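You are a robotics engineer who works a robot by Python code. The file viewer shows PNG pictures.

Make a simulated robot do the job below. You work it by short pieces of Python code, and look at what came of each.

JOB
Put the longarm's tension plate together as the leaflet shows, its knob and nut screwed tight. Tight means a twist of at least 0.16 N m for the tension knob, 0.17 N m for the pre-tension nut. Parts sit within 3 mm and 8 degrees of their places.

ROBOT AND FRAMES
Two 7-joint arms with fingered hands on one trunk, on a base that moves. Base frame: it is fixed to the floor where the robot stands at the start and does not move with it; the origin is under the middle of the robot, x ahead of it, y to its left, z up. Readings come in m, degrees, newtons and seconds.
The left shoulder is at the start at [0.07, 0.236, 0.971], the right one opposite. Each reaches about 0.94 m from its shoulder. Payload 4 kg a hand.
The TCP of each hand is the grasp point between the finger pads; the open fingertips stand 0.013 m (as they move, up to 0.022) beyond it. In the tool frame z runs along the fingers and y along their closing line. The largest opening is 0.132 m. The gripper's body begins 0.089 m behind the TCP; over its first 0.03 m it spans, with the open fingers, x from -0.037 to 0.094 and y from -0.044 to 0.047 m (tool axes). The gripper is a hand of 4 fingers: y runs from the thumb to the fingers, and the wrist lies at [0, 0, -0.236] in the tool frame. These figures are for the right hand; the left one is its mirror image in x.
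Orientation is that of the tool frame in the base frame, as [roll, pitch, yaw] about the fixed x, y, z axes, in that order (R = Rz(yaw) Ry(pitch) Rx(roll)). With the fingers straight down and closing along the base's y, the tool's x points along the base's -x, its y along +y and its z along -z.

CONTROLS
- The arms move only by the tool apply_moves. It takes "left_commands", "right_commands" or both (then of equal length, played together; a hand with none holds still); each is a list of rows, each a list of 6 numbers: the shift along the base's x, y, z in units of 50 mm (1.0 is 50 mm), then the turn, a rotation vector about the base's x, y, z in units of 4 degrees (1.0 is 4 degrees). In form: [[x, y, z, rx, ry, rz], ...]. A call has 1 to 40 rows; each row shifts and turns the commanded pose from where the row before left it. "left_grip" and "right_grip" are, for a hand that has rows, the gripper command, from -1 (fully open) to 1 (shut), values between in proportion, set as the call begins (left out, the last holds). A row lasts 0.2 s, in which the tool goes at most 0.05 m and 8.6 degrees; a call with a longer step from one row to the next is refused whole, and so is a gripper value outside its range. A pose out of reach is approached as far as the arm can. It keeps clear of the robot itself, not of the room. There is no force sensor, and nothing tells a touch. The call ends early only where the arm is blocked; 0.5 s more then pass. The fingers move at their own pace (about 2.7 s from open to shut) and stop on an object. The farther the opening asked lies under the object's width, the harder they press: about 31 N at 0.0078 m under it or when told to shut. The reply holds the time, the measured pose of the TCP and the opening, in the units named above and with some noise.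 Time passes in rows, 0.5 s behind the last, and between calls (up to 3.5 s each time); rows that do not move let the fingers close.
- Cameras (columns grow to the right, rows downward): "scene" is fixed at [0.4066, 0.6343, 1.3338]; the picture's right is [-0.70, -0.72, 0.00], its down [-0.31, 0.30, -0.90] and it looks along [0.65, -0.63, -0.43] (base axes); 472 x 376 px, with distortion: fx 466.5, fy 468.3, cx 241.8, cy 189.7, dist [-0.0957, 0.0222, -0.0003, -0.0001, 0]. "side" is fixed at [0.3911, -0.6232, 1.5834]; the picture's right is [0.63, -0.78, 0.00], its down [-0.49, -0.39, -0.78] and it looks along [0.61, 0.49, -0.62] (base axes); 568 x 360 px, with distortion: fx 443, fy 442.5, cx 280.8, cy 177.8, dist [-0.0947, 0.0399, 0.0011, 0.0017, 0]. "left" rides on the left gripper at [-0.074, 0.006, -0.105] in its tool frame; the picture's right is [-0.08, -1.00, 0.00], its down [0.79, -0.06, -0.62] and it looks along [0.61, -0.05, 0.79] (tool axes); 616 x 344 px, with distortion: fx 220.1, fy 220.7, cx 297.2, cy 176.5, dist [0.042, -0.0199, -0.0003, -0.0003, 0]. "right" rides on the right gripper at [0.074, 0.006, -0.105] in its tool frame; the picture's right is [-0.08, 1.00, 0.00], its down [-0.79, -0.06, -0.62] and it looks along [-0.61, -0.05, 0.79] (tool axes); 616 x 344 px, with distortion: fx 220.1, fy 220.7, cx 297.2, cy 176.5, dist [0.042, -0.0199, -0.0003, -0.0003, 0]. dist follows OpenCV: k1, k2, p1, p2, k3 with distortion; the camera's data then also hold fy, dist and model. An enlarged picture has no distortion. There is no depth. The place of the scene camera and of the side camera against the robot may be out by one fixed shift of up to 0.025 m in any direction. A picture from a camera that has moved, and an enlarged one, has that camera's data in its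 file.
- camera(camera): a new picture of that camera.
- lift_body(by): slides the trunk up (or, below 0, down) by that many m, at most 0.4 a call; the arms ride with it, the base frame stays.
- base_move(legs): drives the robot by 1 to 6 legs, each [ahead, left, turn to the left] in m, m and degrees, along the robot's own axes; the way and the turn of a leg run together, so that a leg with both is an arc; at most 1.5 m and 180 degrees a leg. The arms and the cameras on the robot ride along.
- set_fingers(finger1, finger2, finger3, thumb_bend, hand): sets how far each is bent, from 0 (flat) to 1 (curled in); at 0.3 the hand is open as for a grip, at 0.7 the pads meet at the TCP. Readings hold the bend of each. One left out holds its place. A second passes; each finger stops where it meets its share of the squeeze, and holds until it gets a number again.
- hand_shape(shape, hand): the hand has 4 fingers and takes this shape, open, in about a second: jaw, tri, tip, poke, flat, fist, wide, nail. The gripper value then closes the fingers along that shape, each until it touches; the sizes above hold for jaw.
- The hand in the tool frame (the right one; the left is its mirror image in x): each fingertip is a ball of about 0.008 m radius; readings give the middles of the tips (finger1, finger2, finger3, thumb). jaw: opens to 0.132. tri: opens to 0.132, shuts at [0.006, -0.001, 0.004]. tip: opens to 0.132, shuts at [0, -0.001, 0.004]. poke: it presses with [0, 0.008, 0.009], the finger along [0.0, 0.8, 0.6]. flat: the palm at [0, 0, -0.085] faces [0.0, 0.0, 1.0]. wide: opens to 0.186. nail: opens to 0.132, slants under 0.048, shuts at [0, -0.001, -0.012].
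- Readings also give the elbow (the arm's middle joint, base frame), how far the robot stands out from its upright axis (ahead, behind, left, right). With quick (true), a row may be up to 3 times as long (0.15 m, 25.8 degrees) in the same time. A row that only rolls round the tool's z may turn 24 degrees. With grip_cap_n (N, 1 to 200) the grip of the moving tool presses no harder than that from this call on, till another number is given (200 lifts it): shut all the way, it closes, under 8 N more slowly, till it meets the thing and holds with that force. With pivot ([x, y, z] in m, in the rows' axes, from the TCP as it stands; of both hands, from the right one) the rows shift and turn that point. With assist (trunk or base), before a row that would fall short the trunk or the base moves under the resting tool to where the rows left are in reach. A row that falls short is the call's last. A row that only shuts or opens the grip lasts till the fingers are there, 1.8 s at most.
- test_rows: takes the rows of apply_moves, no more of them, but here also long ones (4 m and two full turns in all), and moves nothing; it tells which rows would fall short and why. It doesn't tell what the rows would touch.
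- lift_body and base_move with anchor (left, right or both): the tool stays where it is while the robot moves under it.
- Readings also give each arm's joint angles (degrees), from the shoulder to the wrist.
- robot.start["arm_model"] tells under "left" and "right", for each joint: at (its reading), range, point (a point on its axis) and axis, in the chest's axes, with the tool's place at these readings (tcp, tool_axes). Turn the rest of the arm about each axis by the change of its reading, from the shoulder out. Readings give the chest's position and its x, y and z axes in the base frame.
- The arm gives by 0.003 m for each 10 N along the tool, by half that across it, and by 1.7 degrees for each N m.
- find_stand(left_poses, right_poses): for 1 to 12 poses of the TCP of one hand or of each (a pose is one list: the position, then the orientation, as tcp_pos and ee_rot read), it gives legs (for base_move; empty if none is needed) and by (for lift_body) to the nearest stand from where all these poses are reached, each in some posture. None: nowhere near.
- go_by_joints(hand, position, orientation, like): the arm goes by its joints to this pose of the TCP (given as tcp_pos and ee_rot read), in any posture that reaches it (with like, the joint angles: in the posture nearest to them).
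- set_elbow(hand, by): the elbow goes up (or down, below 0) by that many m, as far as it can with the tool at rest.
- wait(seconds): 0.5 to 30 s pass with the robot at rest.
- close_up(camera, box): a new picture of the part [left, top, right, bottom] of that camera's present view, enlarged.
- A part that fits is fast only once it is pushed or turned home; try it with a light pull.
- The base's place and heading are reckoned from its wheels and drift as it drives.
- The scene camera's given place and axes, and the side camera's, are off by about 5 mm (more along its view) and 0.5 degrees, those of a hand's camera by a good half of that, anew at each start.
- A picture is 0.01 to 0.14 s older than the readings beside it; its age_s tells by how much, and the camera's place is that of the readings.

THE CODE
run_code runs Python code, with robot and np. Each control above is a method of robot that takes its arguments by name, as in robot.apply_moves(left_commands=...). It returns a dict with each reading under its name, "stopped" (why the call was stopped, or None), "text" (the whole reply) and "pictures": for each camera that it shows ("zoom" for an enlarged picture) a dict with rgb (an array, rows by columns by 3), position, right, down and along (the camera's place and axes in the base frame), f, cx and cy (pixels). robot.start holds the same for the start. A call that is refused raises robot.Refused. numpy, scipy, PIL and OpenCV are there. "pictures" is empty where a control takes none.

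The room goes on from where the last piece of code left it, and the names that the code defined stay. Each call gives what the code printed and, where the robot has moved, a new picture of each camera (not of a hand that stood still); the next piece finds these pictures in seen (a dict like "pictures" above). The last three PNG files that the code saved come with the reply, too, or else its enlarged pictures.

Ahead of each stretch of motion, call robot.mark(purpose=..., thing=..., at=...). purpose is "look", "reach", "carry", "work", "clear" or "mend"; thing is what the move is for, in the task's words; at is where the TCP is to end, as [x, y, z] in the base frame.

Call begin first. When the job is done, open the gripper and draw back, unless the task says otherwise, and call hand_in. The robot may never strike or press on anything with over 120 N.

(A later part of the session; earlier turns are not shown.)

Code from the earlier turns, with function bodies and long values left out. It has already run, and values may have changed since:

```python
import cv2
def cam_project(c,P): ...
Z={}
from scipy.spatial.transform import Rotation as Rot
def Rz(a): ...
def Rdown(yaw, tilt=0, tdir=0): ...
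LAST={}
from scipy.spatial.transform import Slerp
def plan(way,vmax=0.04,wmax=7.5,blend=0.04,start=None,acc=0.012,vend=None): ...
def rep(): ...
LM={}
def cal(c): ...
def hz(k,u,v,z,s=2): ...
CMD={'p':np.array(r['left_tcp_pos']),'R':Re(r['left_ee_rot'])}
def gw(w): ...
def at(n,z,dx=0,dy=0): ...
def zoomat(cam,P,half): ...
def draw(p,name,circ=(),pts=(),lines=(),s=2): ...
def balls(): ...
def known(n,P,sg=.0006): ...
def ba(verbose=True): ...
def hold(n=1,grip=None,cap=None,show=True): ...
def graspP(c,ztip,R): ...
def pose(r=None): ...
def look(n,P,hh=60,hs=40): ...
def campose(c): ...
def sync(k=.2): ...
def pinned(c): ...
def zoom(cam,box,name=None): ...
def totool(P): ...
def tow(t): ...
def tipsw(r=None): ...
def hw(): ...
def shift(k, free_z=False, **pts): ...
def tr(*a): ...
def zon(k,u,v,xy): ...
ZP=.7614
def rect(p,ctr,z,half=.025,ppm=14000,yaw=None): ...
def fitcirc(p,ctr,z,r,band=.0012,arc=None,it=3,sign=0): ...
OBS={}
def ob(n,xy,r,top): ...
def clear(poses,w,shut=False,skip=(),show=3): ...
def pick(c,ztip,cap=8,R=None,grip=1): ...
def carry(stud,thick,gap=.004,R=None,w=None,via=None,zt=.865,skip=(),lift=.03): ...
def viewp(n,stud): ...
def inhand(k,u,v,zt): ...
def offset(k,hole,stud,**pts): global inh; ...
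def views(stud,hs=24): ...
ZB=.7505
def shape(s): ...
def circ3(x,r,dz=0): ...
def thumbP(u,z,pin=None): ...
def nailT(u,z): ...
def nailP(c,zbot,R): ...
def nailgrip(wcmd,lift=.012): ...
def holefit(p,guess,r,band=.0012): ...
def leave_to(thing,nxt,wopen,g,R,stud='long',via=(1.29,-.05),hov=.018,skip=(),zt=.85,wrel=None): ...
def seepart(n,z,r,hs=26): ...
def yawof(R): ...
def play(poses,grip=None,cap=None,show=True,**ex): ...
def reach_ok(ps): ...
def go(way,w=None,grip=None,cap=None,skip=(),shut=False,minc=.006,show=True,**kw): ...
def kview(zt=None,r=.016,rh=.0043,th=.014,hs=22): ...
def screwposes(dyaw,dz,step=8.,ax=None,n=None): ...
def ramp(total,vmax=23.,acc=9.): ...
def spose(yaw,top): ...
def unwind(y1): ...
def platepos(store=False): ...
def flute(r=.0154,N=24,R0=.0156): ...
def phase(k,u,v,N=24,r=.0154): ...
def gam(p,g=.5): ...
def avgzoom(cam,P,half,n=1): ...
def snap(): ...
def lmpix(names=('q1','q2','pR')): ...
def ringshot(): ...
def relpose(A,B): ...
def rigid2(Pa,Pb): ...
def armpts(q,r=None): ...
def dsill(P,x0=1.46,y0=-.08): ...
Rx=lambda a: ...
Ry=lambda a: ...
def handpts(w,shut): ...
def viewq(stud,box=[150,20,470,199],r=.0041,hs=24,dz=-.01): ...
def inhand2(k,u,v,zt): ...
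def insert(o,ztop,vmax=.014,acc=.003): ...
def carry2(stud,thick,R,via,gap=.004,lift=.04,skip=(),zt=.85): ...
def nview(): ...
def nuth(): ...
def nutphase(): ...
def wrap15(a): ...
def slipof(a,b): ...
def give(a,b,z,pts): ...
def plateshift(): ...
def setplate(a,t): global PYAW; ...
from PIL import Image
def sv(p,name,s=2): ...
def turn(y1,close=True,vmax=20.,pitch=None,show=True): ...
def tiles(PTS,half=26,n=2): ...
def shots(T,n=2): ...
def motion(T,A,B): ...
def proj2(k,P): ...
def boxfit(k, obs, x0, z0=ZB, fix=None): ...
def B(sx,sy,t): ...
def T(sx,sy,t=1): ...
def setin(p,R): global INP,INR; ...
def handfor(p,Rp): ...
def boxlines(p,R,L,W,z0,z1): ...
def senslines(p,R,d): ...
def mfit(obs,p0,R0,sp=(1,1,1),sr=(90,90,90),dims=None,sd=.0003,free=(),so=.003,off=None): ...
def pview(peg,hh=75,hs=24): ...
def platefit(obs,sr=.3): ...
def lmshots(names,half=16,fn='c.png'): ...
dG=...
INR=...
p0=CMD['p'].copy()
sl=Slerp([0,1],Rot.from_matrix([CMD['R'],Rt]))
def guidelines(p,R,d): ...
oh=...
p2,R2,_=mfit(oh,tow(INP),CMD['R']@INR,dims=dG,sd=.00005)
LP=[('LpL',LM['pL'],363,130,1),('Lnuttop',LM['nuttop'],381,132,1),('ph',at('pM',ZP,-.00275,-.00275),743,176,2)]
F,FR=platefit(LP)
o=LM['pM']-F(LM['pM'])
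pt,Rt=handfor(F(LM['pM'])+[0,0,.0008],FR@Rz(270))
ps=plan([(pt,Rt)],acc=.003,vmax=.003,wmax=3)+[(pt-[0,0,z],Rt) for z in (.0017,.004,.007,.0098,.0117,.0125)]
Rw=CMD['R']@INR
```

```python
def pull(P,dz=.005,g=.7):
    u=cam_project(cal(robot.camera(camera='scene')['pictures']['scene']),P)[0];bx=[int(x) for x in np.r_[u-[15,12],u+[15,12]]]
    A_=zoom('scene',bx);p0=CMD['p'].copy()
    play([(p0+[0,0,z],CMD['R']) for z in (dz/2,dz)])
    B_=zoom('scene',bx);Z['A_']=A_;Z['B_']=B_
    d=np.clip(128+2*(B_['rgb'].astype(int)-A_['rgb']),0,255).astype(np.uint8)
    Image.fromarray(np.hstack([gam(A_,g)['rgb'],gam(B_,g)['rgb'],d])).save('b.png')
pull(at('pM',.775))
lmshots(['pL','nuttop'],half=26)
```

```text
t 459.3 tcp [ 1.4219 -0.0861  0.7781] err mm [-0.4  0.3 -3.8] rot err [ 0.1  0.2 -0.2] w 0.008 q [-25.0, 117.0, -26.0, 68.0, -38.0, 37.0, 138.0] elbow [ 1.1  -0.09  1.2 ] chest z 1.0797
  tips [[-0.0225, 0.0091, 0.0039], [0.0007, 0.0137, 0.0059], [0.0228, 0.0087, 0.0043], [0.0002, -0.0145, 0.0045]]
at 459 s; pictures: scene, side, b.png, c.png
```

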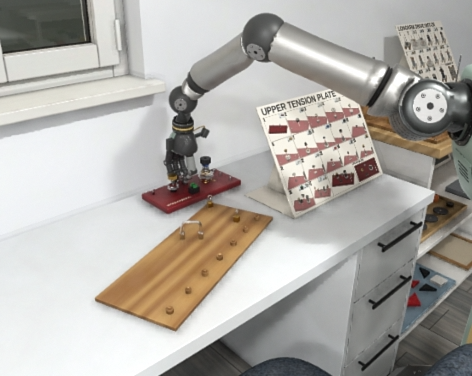

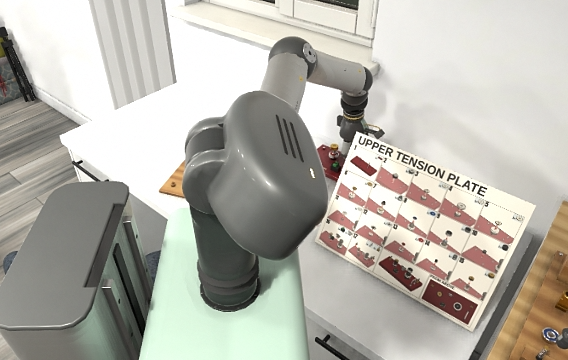

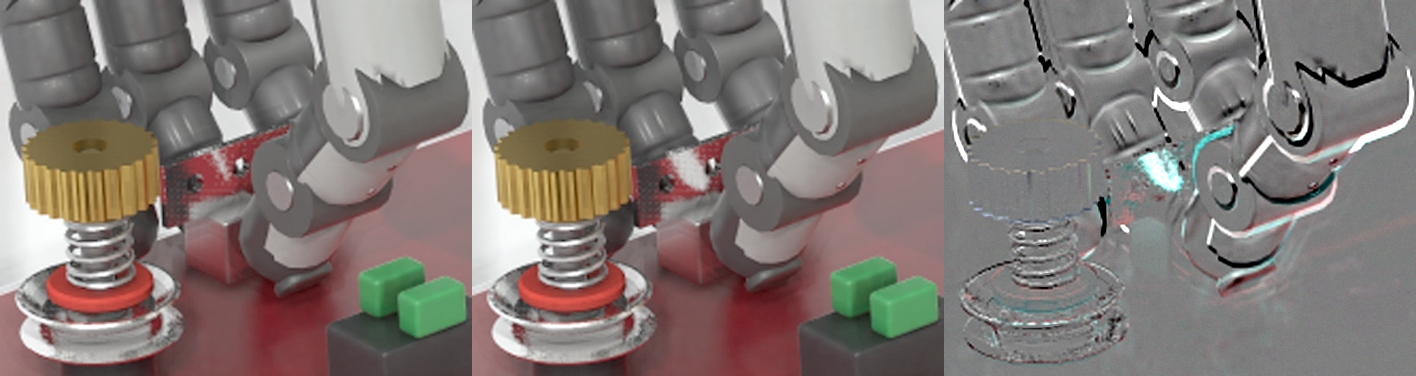

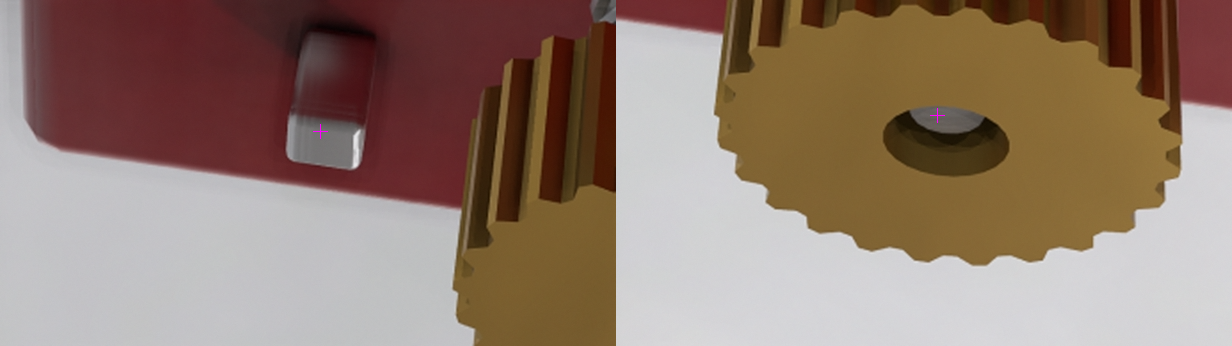

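```python
Z['S']=robot.camera(camera='scene')['pictures']['scene'];Z['D']=robot.camera(camera='side')['pictures']['side']
TLc=tr(('S',514,214),('D',718,265));BLc=tr(('S',586,436),('D',630,485));TRc=tr(('S',703,170),('D',1072,411))
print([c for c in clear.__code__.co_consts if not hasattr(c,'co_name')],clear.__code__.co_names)
for i,dy in enumerate((-.012,0,.012)):ob('guideP%d'%i,at('pM',0,0,dy),.008,.788)
for nm,P,yaw,zt in (('pR',LM['pR'],270,.015),('pL',LM['pL'],270,.015),('U',(LM['q1']+LM['q2'])/2,180,.05),('U',(LM['q1']+LM['q2'])/2,0,.05)):
    for tl in (0,6,-8):
        R=Rdown(yaw,tl,yaw+90);ps=[(np.array([P[0],P[1],ZP+zt+z]),R) for z in (0,.01,.02,.04)]
        print(nm,yaw,tl,clear(ps,.014,True,(nm,)),clear(ps,.028,False,(nm,)))
```

```text
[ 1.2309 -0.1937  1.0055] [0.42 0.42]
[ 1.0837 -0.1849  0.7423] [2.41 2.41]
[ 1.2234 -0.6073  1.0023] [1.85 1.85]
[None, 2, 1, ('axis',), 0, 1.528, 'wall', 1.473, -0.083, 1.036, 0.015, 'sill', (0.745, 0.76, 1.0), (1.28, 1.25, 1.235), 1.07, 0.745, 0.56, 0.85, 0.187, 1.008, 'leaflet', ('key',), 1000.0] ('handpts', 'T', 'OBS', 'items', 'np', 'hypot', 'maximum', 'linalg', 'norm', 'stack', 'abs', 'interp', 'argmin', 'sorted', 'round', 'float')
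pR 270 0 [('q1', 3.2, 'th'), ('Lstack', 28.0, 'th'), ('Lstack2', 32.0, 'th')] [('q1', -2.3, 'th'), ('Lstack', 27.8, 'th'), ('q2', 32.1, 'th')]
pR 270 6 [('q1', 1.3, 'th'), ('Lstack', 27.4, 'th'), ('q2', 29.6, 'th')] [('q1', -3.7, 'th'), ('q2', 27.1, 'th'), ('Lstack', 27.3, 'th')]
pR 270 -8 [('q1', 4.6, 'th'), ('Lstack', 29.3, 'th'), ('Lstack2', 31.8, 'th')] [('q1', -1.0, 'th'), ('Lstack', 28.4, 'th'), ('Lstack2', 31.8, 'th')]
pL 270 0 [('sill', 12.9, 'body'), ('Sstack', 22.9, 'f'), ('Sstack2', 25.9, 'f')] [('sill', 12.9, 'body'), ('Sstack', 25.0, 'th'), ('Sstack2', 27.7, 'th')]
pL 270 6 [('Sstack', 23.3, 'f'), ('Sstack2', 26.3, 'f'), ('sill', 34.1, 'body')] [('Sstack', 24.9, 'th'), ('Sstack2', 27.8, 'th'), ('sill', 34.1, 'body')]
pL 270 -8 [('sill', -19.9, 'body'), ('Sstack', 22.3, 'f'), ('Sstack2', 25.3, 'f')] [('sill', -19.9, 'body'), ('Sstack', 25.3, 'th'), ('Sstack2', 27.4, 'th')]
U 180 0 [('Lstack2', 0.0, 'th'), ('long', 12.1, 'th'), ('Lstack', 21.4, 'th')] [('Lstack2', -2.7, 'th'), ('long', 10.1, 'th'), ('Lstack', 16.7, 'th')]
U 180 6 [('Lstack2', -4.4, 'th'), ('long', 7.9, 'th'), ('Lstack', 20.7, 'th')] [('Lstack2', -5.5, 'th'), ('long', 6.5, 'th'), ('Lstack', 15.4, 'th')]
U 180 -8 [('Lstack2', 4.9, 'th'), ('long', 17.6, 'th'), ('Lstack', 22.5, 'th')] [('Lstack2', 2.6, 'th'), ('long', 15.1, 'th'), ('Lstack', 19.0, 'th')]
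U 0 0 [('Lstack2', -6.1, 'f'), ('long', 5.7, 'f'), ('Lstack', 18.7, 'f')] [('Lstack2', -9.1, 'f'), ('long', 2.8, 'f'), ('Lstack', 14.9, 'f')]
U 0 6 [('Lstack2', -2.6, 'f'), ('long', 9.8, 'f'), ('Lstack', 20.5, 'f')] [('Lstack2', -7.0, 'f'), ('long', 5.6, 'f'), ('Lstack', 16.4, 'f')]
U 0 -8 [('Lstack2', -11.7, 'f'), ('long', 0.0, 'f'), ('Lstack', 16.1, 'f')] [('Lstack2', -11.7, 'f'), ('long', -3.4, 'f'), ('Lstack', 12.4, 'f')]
at 459 s; pictures: none, as the robot has not moved
```

```python
UM=(LM['q1']+LM['q2'])/2
for tl in (0,3):
    R=Rdown(90,tl,180);ps=[(np.array([UM[0],UM[1],ZP+.035+z]),R) for z in (0,.01,.02,.04)];print(clear(ps,.05,False,('q1','q2')),clear(ps,.066,False,('q1','q2')))
robot.mark(purpose='clear',thing='three-hole guide',at=(CMD['p']+[0,0,.06]).round(4).tolist())
hold(1,grip=gw(.028),show=False)
LM['ubar']=np.array([1.1762,.0750,ZB]);R=Rdown(139.4)
p0=CMD['p'].copy();R0=CMD['R'].copy();sl=Slerp([0,1],Rot.from_matrix([R0,R]))
robot.mark(purpose='reach',thing='U-bar',at=[1.1762,.075,.789])
go([(p0+[0,0,.07],R0),(np.array([1.33,-.03,.868]),sl(.35).as_matrix()),(at('ubar',.85),sl(.92).as_matrix()),(at('ubar',.818),R)],w=.066,grip=gw(.066),skip=('guideP0','guideP1','guideP2','pM'),blend=.03,wmax=8.2,minc=.002)
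a,b=look('w',at('ubar',.78),90,28);draw(a,'a.png',balls());draw(b,'b.png',balls())
Z['chk']=zoomat('scene',at('pM',.77),16);draw(gam(Z['chk'],.8),'c.png',lines=guidelines(at('pM',ZP,-.0005,.0002),Rz(90),dG))
```

```text
[('pR', 19.1, 'th'), ('Lstack', 28.3, 'th'), ('hook', 31.8, 'f')] [('pR', 15.0, 'th'), ('Lstack', 30.6, 'th'), ('Lstack2', 35.5, 'th')]
[('pR', 17.9, 'th'), ('Lstack', 28.1, 'th'), ('hook', 32.7, 'f')] [('pR', 13.2, 'th'), ('Lstack', 30.4, 'th'), ('Lstack2', 35.7, 'th')]
rows 21 clear [('sensorP0', 5.9, 'th'), ('ubar0', 8.3, 'f'), ('ubar4', 11.3, 'th')]
t 465.5 tcp [1.1749 0.0739 0.815 ] err mm [-1.3 -1.1 -3. ] rot err [ 0.1 -0.1 -0.1] w 0.0658 q [-6.0, 141.0, -88.0, 106.0, 5.0, 34.0, 12.0] elbow [ 1.01 -0.09  1.33] chest z 1.0809
  tips [[-0.0234, 0.0409, 0.0051], [0.0004, 0.0406, 0.006], [0.0232, 0.0412, 0.0054], [0.0004, -0.0425, 0.0039]]
at 465 s; pictures: scene, left, side, a.png, b.png, c.png
```

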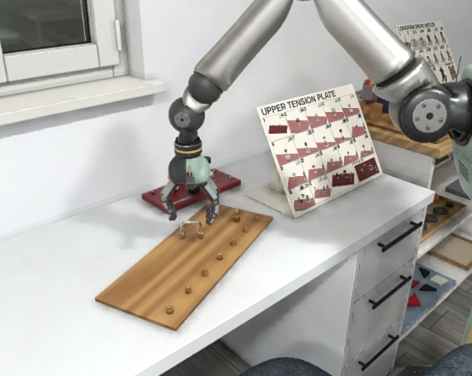

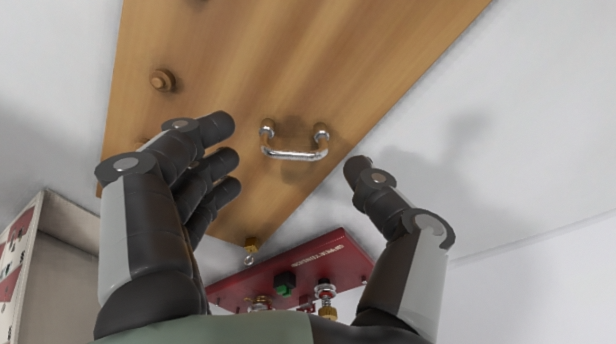

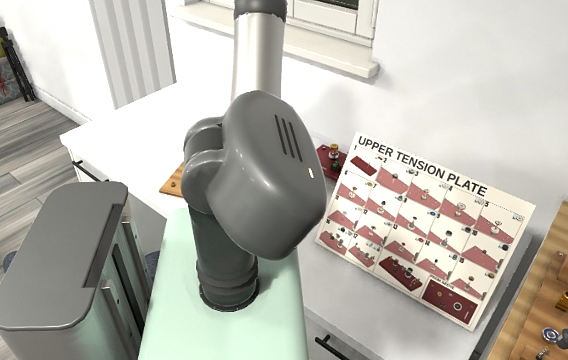

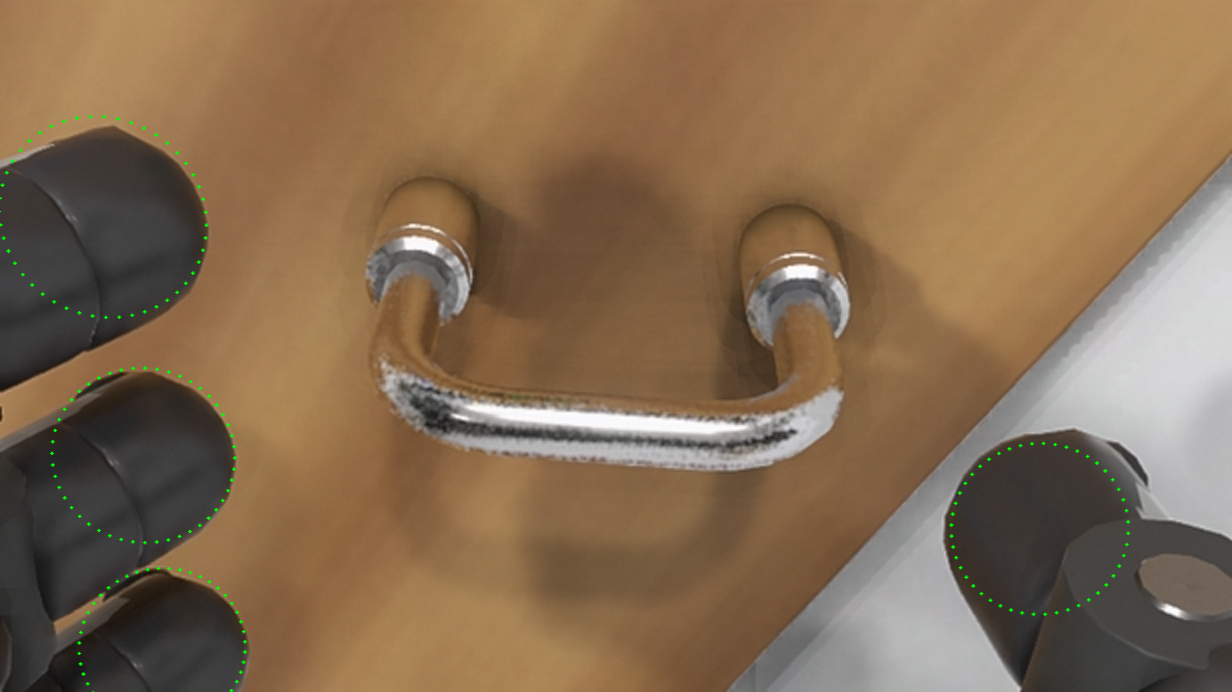

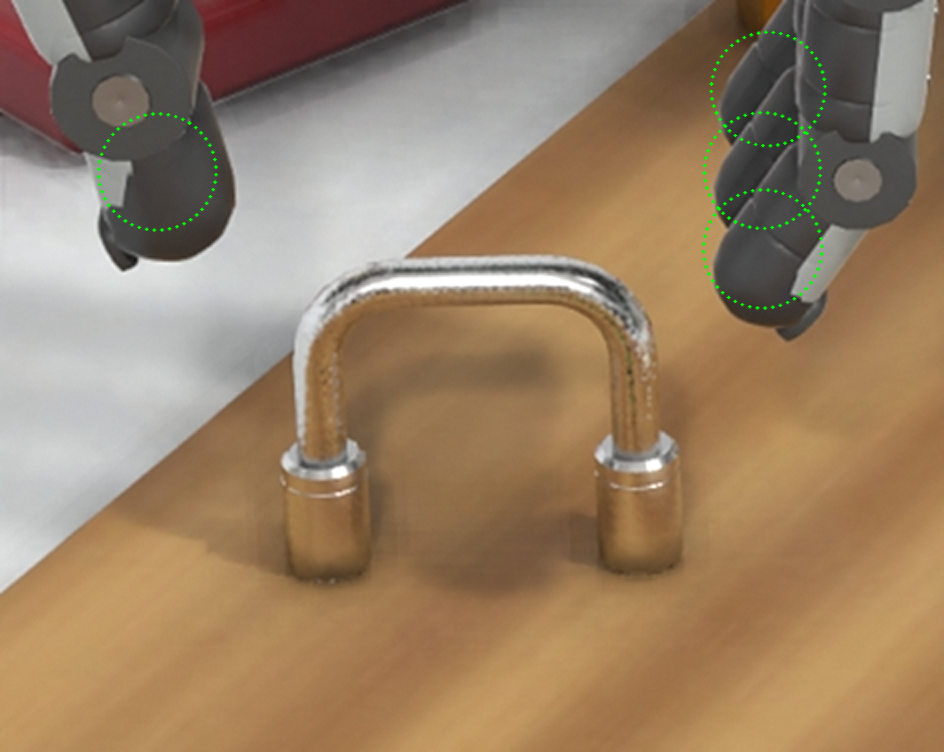

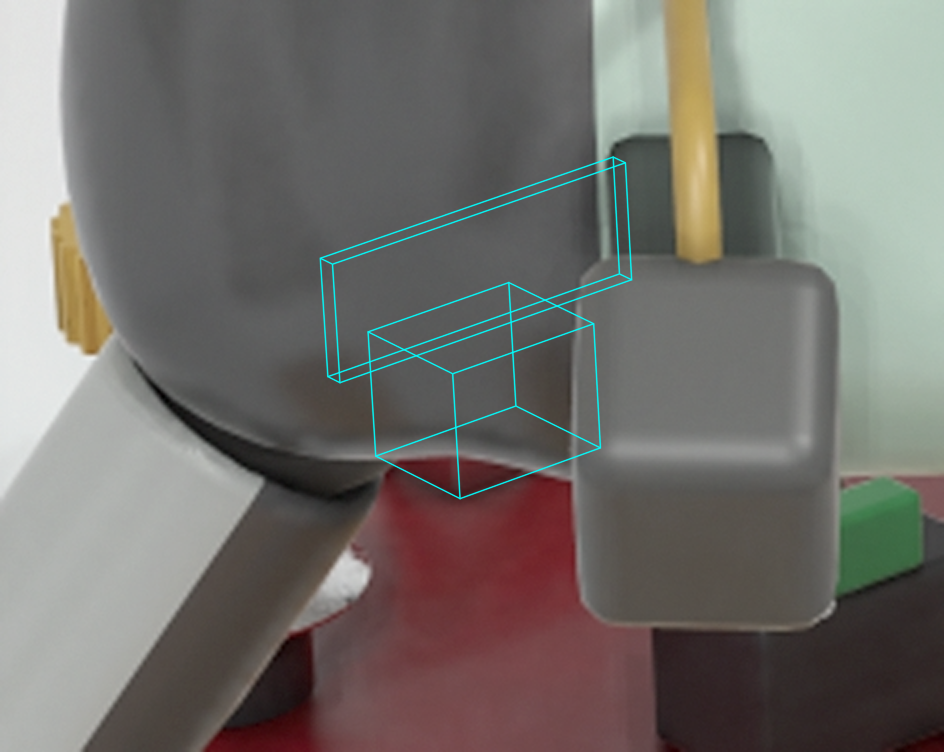

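```python
DU=[.0439,.0061,.0163,.0452]
def U(sx,sy,t): return lambda d:(sx*d[1],sy*d[0]/2,[0,d[2],d[3]][t])
def ucirc(p,R,d,col=(255,0,0)):
    th=np.linspace(0,2*np.pi,25);ls=[]
    for sy in (1,-1):
        for z in (0,d[2]):
            P=[p+R@np.array([d[1]*np.cos(t),sy*d[0]/2+d[1]*np.sin(t),z]) for t in th];ls+=list(zip(P[:-1],P[1:]))
        P=[np.array([0,sy*d[0]/2,0])]+[np.array([0,sy*(d[0]/2-.011+.011*np.cos(t)),d[3]-.011+.011*np.sin(t)]) for t in np.linspace(0,np.pi/2,8)]+[np.array([0,0,d[3]])]
        P=[p+R@q for q in P];ls+=list(zip(P[:-1],P[1:]))
    return ls
oh=[('wh',U(0,1,1),419.5,281),('wh',U(0,-1,1),798.5,309),('wh',U(1,1,0),433,177),('wh',U(1,-1,0),795,204),('wh',U(0,0,2),603,434)]
os_=[('ws',U(0,-1,1),323.5,462),('ws',U(0,1,1),637,455),('ws',U(1,-1,0),328,581),('ws',U(1,1,0),641,574),('ws',U(0,0,2),476,280)]
pU,RU,dU=mfit(oh+os_,LM['ubar']+[0,0,.004],Rz(139.4),sr=(.2,.2,90),dims=DU,sd=[.0001,.0002,.0005,.0007],free=('ws',),so=.001,off={'ws':np.array([-.001,-.0005,-.004])})
print(totool(pU))
draw(Z['wh'],'a.png',lines=ucirc(pU,RU,dU))
```

```text
pos [1.179  0.0752 0.7551] yaw 139.7 lean xy [-0.1 -0.4] dims [43.9  6.  15.8 44.9] sig [0.26 0.2  0.6  0.2  0.19 0.22] rms 0.79 {'ws': array([-0.6, -0.4, -0.7])}
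[ 0.00197903 -0.00199203  0.06289462]
at 465 s; pictures: a.png
```

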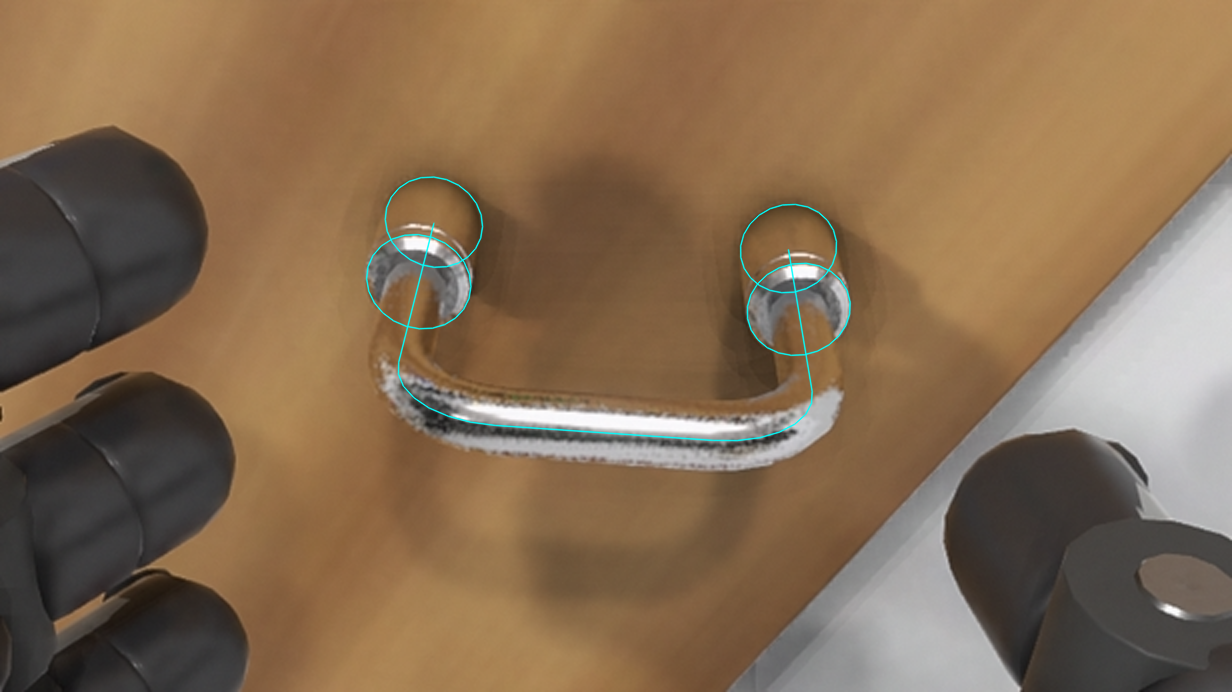

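```python
rep()
R=Rdown(139.7,2,229.7);c=pU+[0,0,.029];g=c-R@np.array([.0003,-.0002,.0048]);print(g)
ps=plan([(g,R)],acc=.006,vmax=.015);assert reach_ok(ps);play(ps)
a,b=look('w',at('ubar',.78),90,28);draw(a,'a.png',balls(),lines=ucirc(pU,RU,dU));draw(b,'b.png',balls())
```

```text
t 465.5 tcp [1.1749 0.0739 0.815 ] err mm [-1.3 -1.1 -3. ] rot err [ 0.1 -0.1 -0.1] w 0.0658 q [-6.0, 141.0, -88.0, 106.0, 5.0, 34.0, 12.0] elbow [ 1.01 -0.09  1.33] chest z 1.0809
  tips [[-0.0234, 0.0409, 0.0051], [0.0004, 0.0406, 0.006], [0.0232, 0.0412, 0.0054], [0.0004, -0.0425, 0.0039]]
[1.17874925 0.07539394 0.78890944]
t 466.8 tcp [1.1779 0.0748 0.7856] err mm [-0.8 -0.6 -3.3] rot err [-0.1  0.1 -0.2] w 0.0658 q [-5.0, 136.0, -88.0, 103.0, 5.0, 35.0, 12.0] elbow [ 1.02 -0.07  1.31] chest z 1.0809
  tips [[-0.0234, 0.0409, 0.0051], [0.0004, 0.0406, 0.006], [0.0232, 0.0412, 0.0054], [0.0004, -0.0425, 0.0039]]
at 467 s; pictures: scene, left, side, a.png, b.png
```

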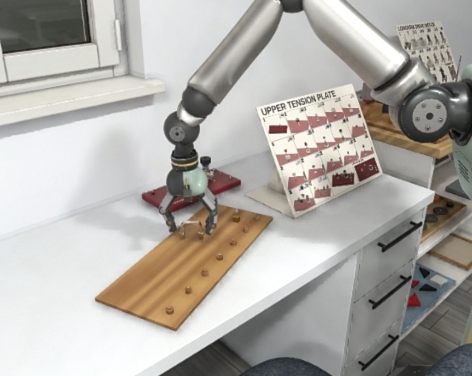

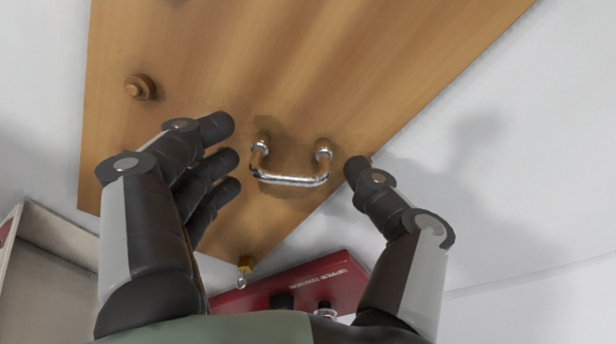

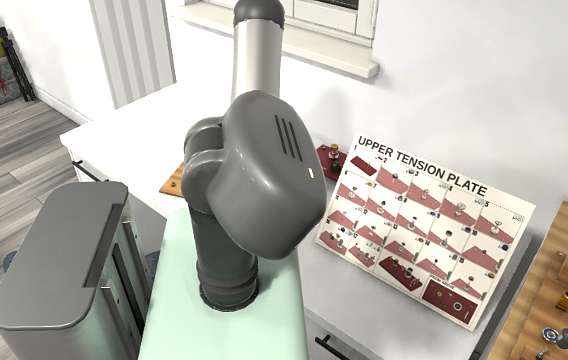

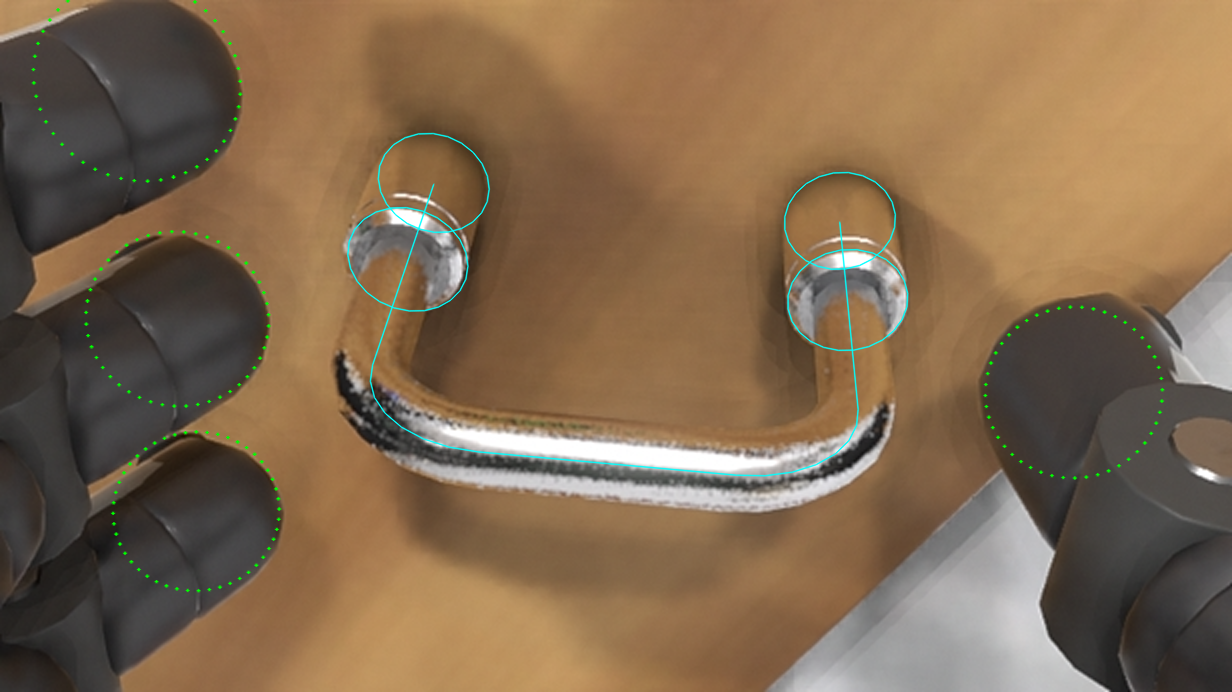

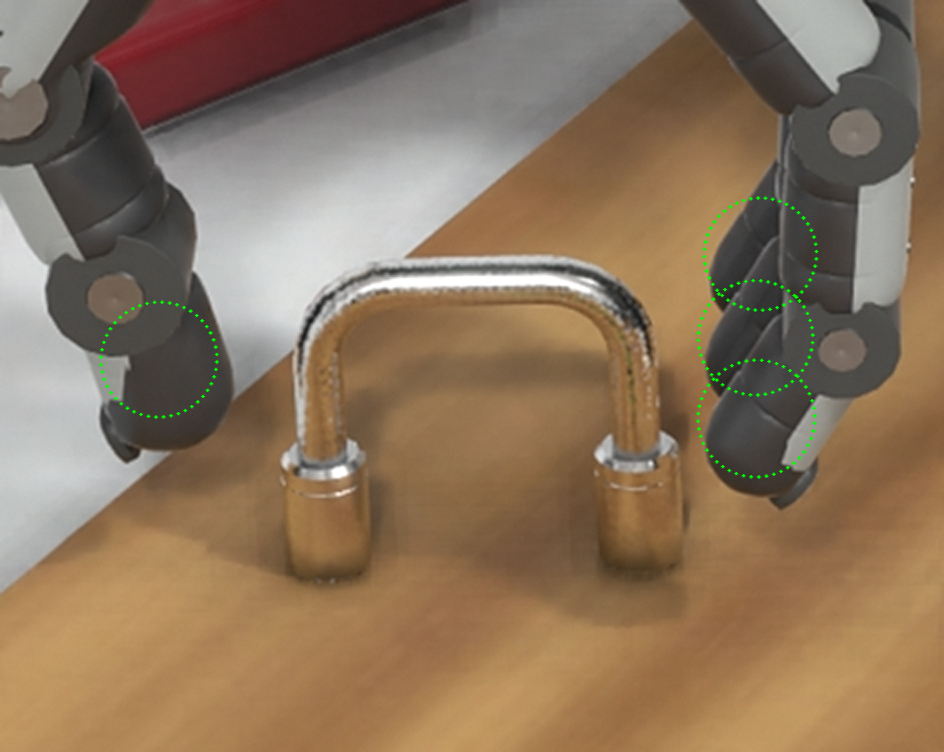

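```python
hold(2,grip=gw(.0435),cap=12)
a,b=look('w',at('ubar',.78),90,28);draw(a,'a.png',balls(),lines=ucirc(pU,RU,dU));draw(b,'b.png',balls())
```

```text
t 468.5 tcp [1.1779 0.0748 0.786 ] err mm [-0.8 -0.6 -2.9] rot err [-0.1 -0.  -0.2] w 0.0418 q [-5.0, 136.0, -88.0, 103.0, 5.0, 35.0, 12.0] elbow [ 1.02 -0.07  1.31] chest z 1.0809
  tips [[-0.023, 0.0256, 0.0053], [0.0002, 0.0342, 0.0063], [0.0228, 0.026, 0.0042], [0.0003, -0.0298, 0.0029]]
at 469 s; pictures: scene, left, side, a.png, b.png
```

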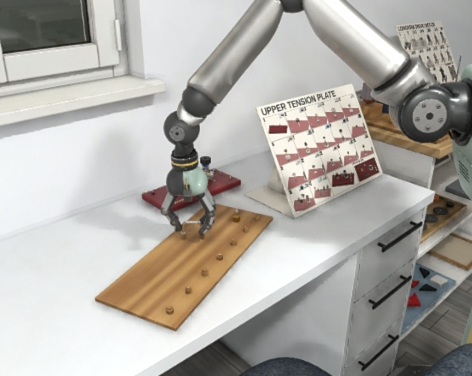

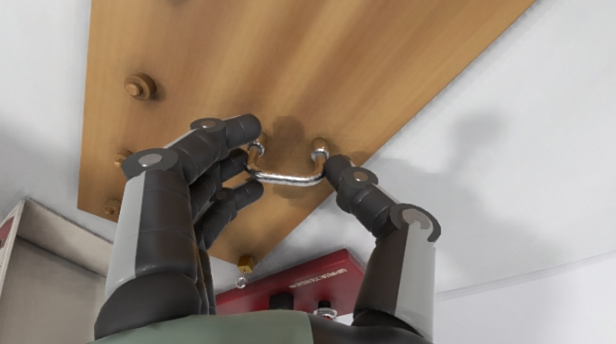

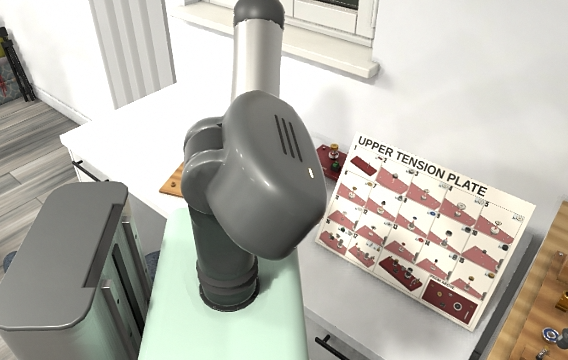

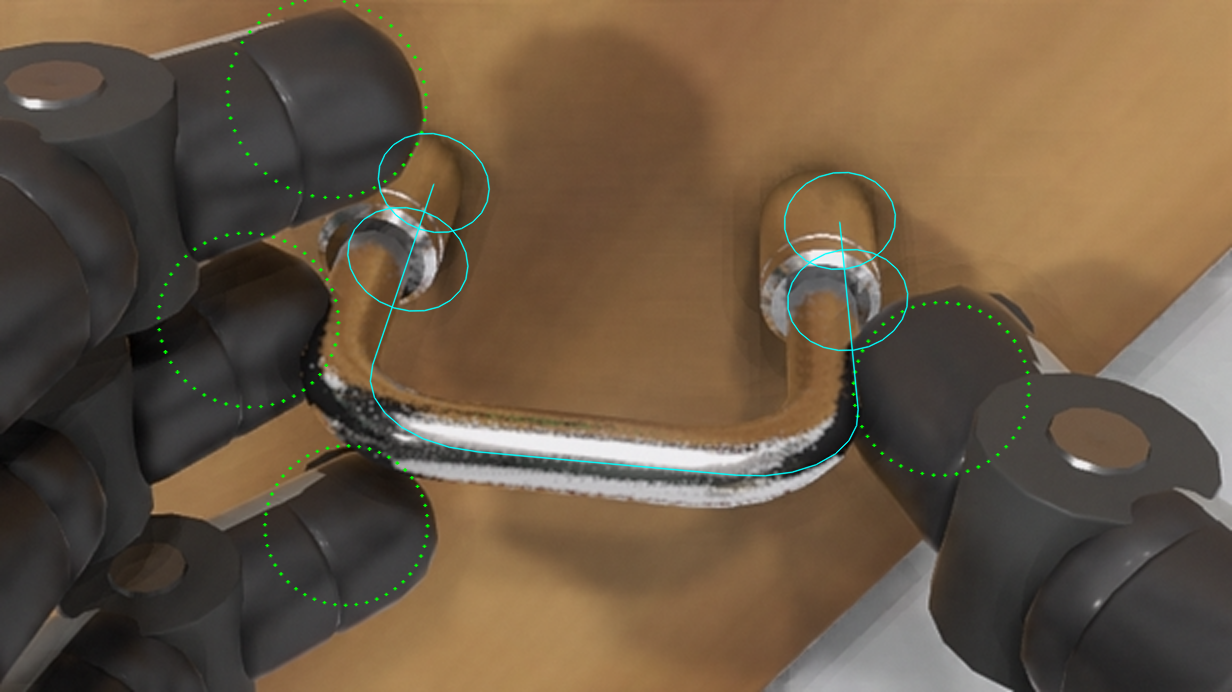

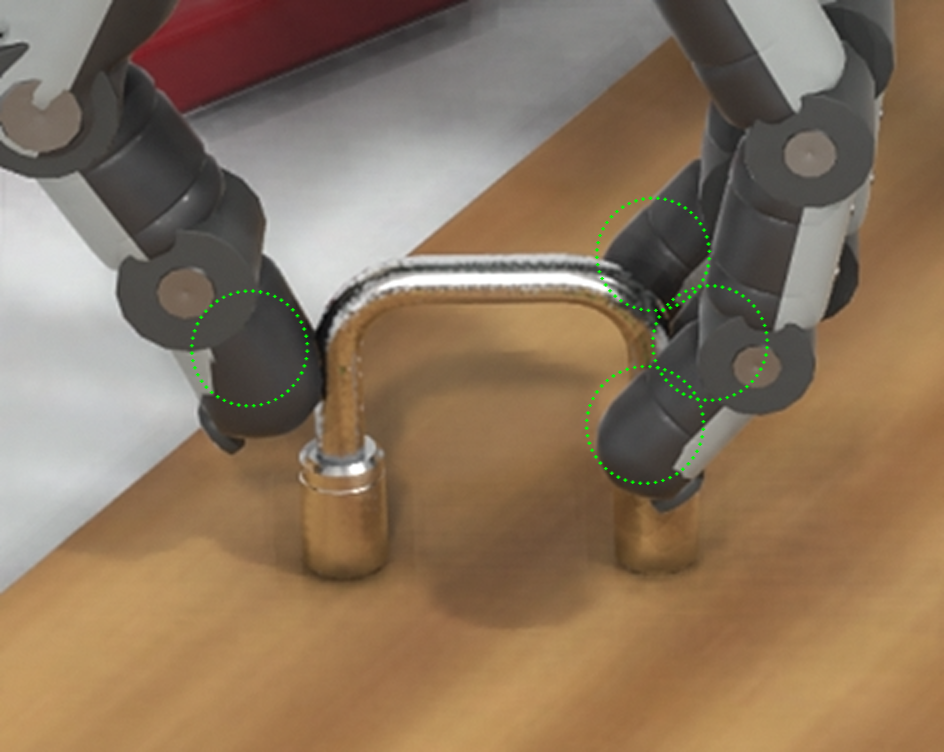

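```python
for i in range(5):del OBS['ubar%d'%i]
setin(pU+RU@np.array([0,.001,.0005]),RU)
pt,Rt=handfor(np.array([UM[0]+.001,UM[1]-.001,LM['q1'][2]+.010]),Rz(90))
robot.mark(purpose='carry',thing='U-bar',at=handfor(np.array([UM[0],UM[1],ZP]),Rz(90))[0].round(4).tolist())
p0=CMD['p'].copy();sl=Slerp([0,1],Rot.from_matrix([CMD['R'],Rt]))
go([(p0+[.002,-.003,.055],sl(.05).as_matrix()),(np.array([1.28,-.08,.868]),sl(.6).as_matrix()),(pt+[-.004,0,.045],Rt),(pt,Rt)],shut=False,w=.05,skip=('q1','q2'),blend=.035,wmax=8.2,vmax=.036)
print('arm-leaflet top',np.linalg.norm(np.array(armpts(LAST['left_joint angles']))[:,:3]-TLc,axis=1).min().round(3) if False else '')
P=tow(INP);Z['ph']=zoomat('left',P+[0,0,.012],90);Z['ps']=zoomat('scene',P+[0,0,.005],26)
draw(Z['ph'],'a.png',lines=ucirc(P,CMD['R']@INR,dU));draw(Z['ps'],'b.png',pts=[LM['q1'],LM['q2']])
```

```text
in hand [ 0.0003 -0.0002  0.0333] axes [[-1.0, -0.0, 0.003], [-0.0, 0.999, 0.042], [-0.003, 0.042, -0.999]]
rows 15 clear [('Lstack2', 14.1, 'th'), ('long', 23.0, 'th'), ('leaflet', 26.2, 'f')]
t 471.9 tcp [ 1.3672 -0.2001  0.8114] err mm [ 0.5  1.2 -4. ] rot err [-0.1  0.  -0.3] w 0.0428 q [-32.0, 136.0, -29.0, 83.0, -22.0, 47.0, -17.0] elbow [ 1.1  -0.17  1.27] chest z 1.0808
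  tips [[-0.0229, 0.0291, 0.0044], [-0.0004, 0.0332, 0.0061], [0.0231, 0.0279, 0.0054], [-0.0002, -0.0314, 0.0047]]
arm-leaflet top
at 472 s; pictures: scene, left, side, a.png, b.png
```

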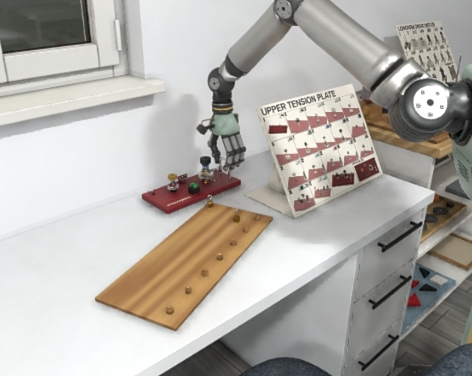

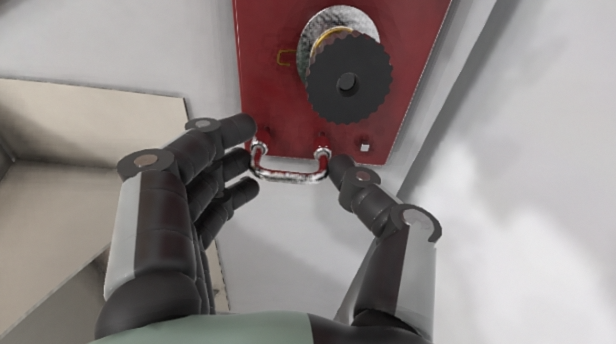

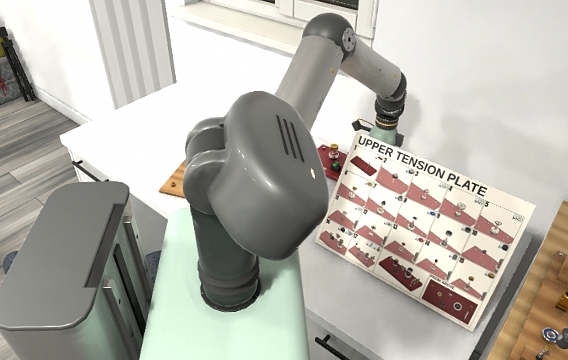

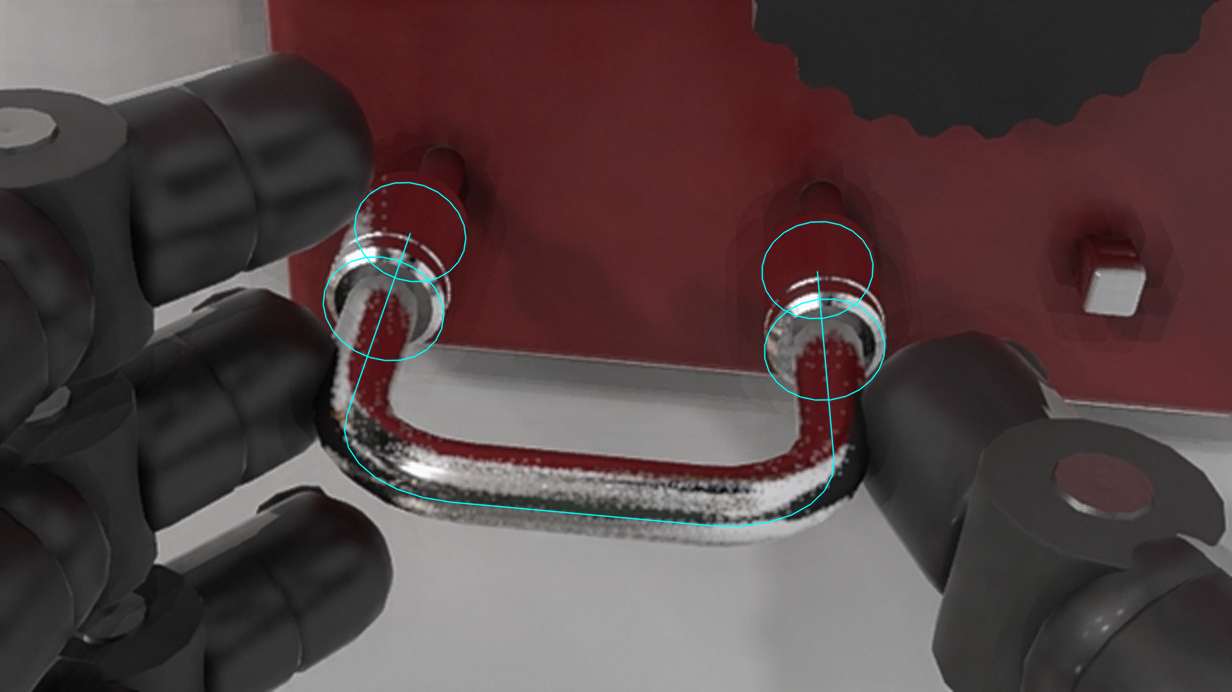

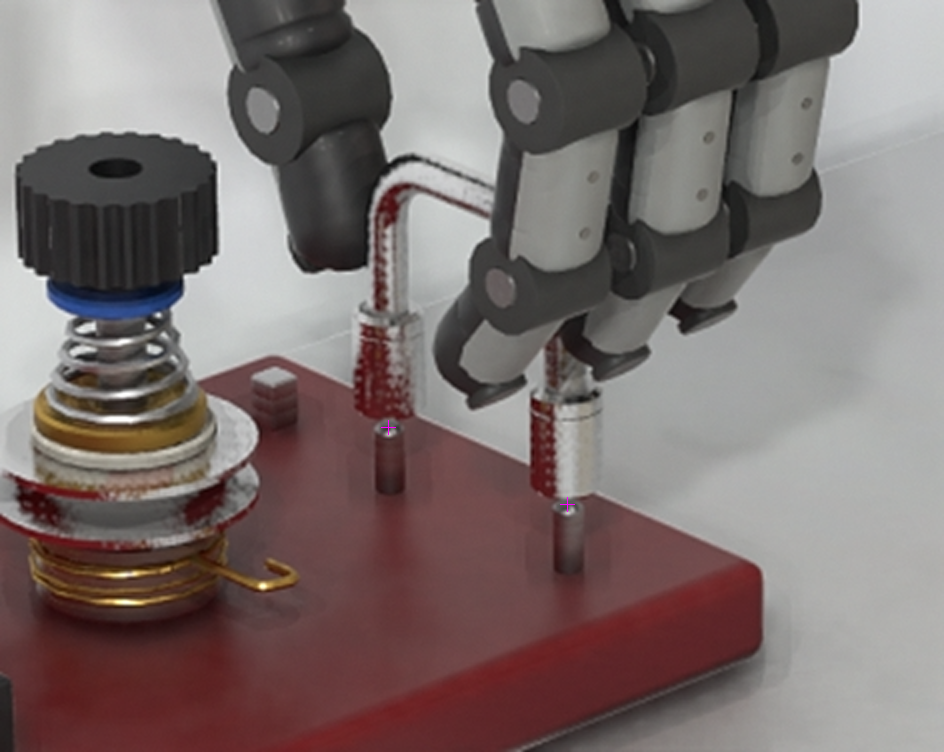

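```python
Rw=CMD['R']@INR
Z['f2']=zoomat('left',P+Rw@np.array([0,.022,.002]),30);Z['f1']=zoomat('left',P+Rw@np.array([0,-.022,.002]),30)
def up(p,g=.65,s=2): return cv2.resize(gam(p,g)['rgb'],None,fx=s,fy=s,interpolation=cv2.INTER_CUBIC)
Image.fromarray(up(Z['f2'])).save('a.png');Image.fromarray(up(Z['f1'])).save('c.png')
Z['ps2']=zoomat('scene',P+[0,0,.002],12);Image.fromarray(up(Z['ps2'],.8)).save('b.png')
Z['Lknobtop']=zoomat('left',LM['knobtop'],40);Z['LpR']=zoomat('left',LM['pR'],26)
```

```text
at 472 s; pictures: a.png, c.png, b.png
```

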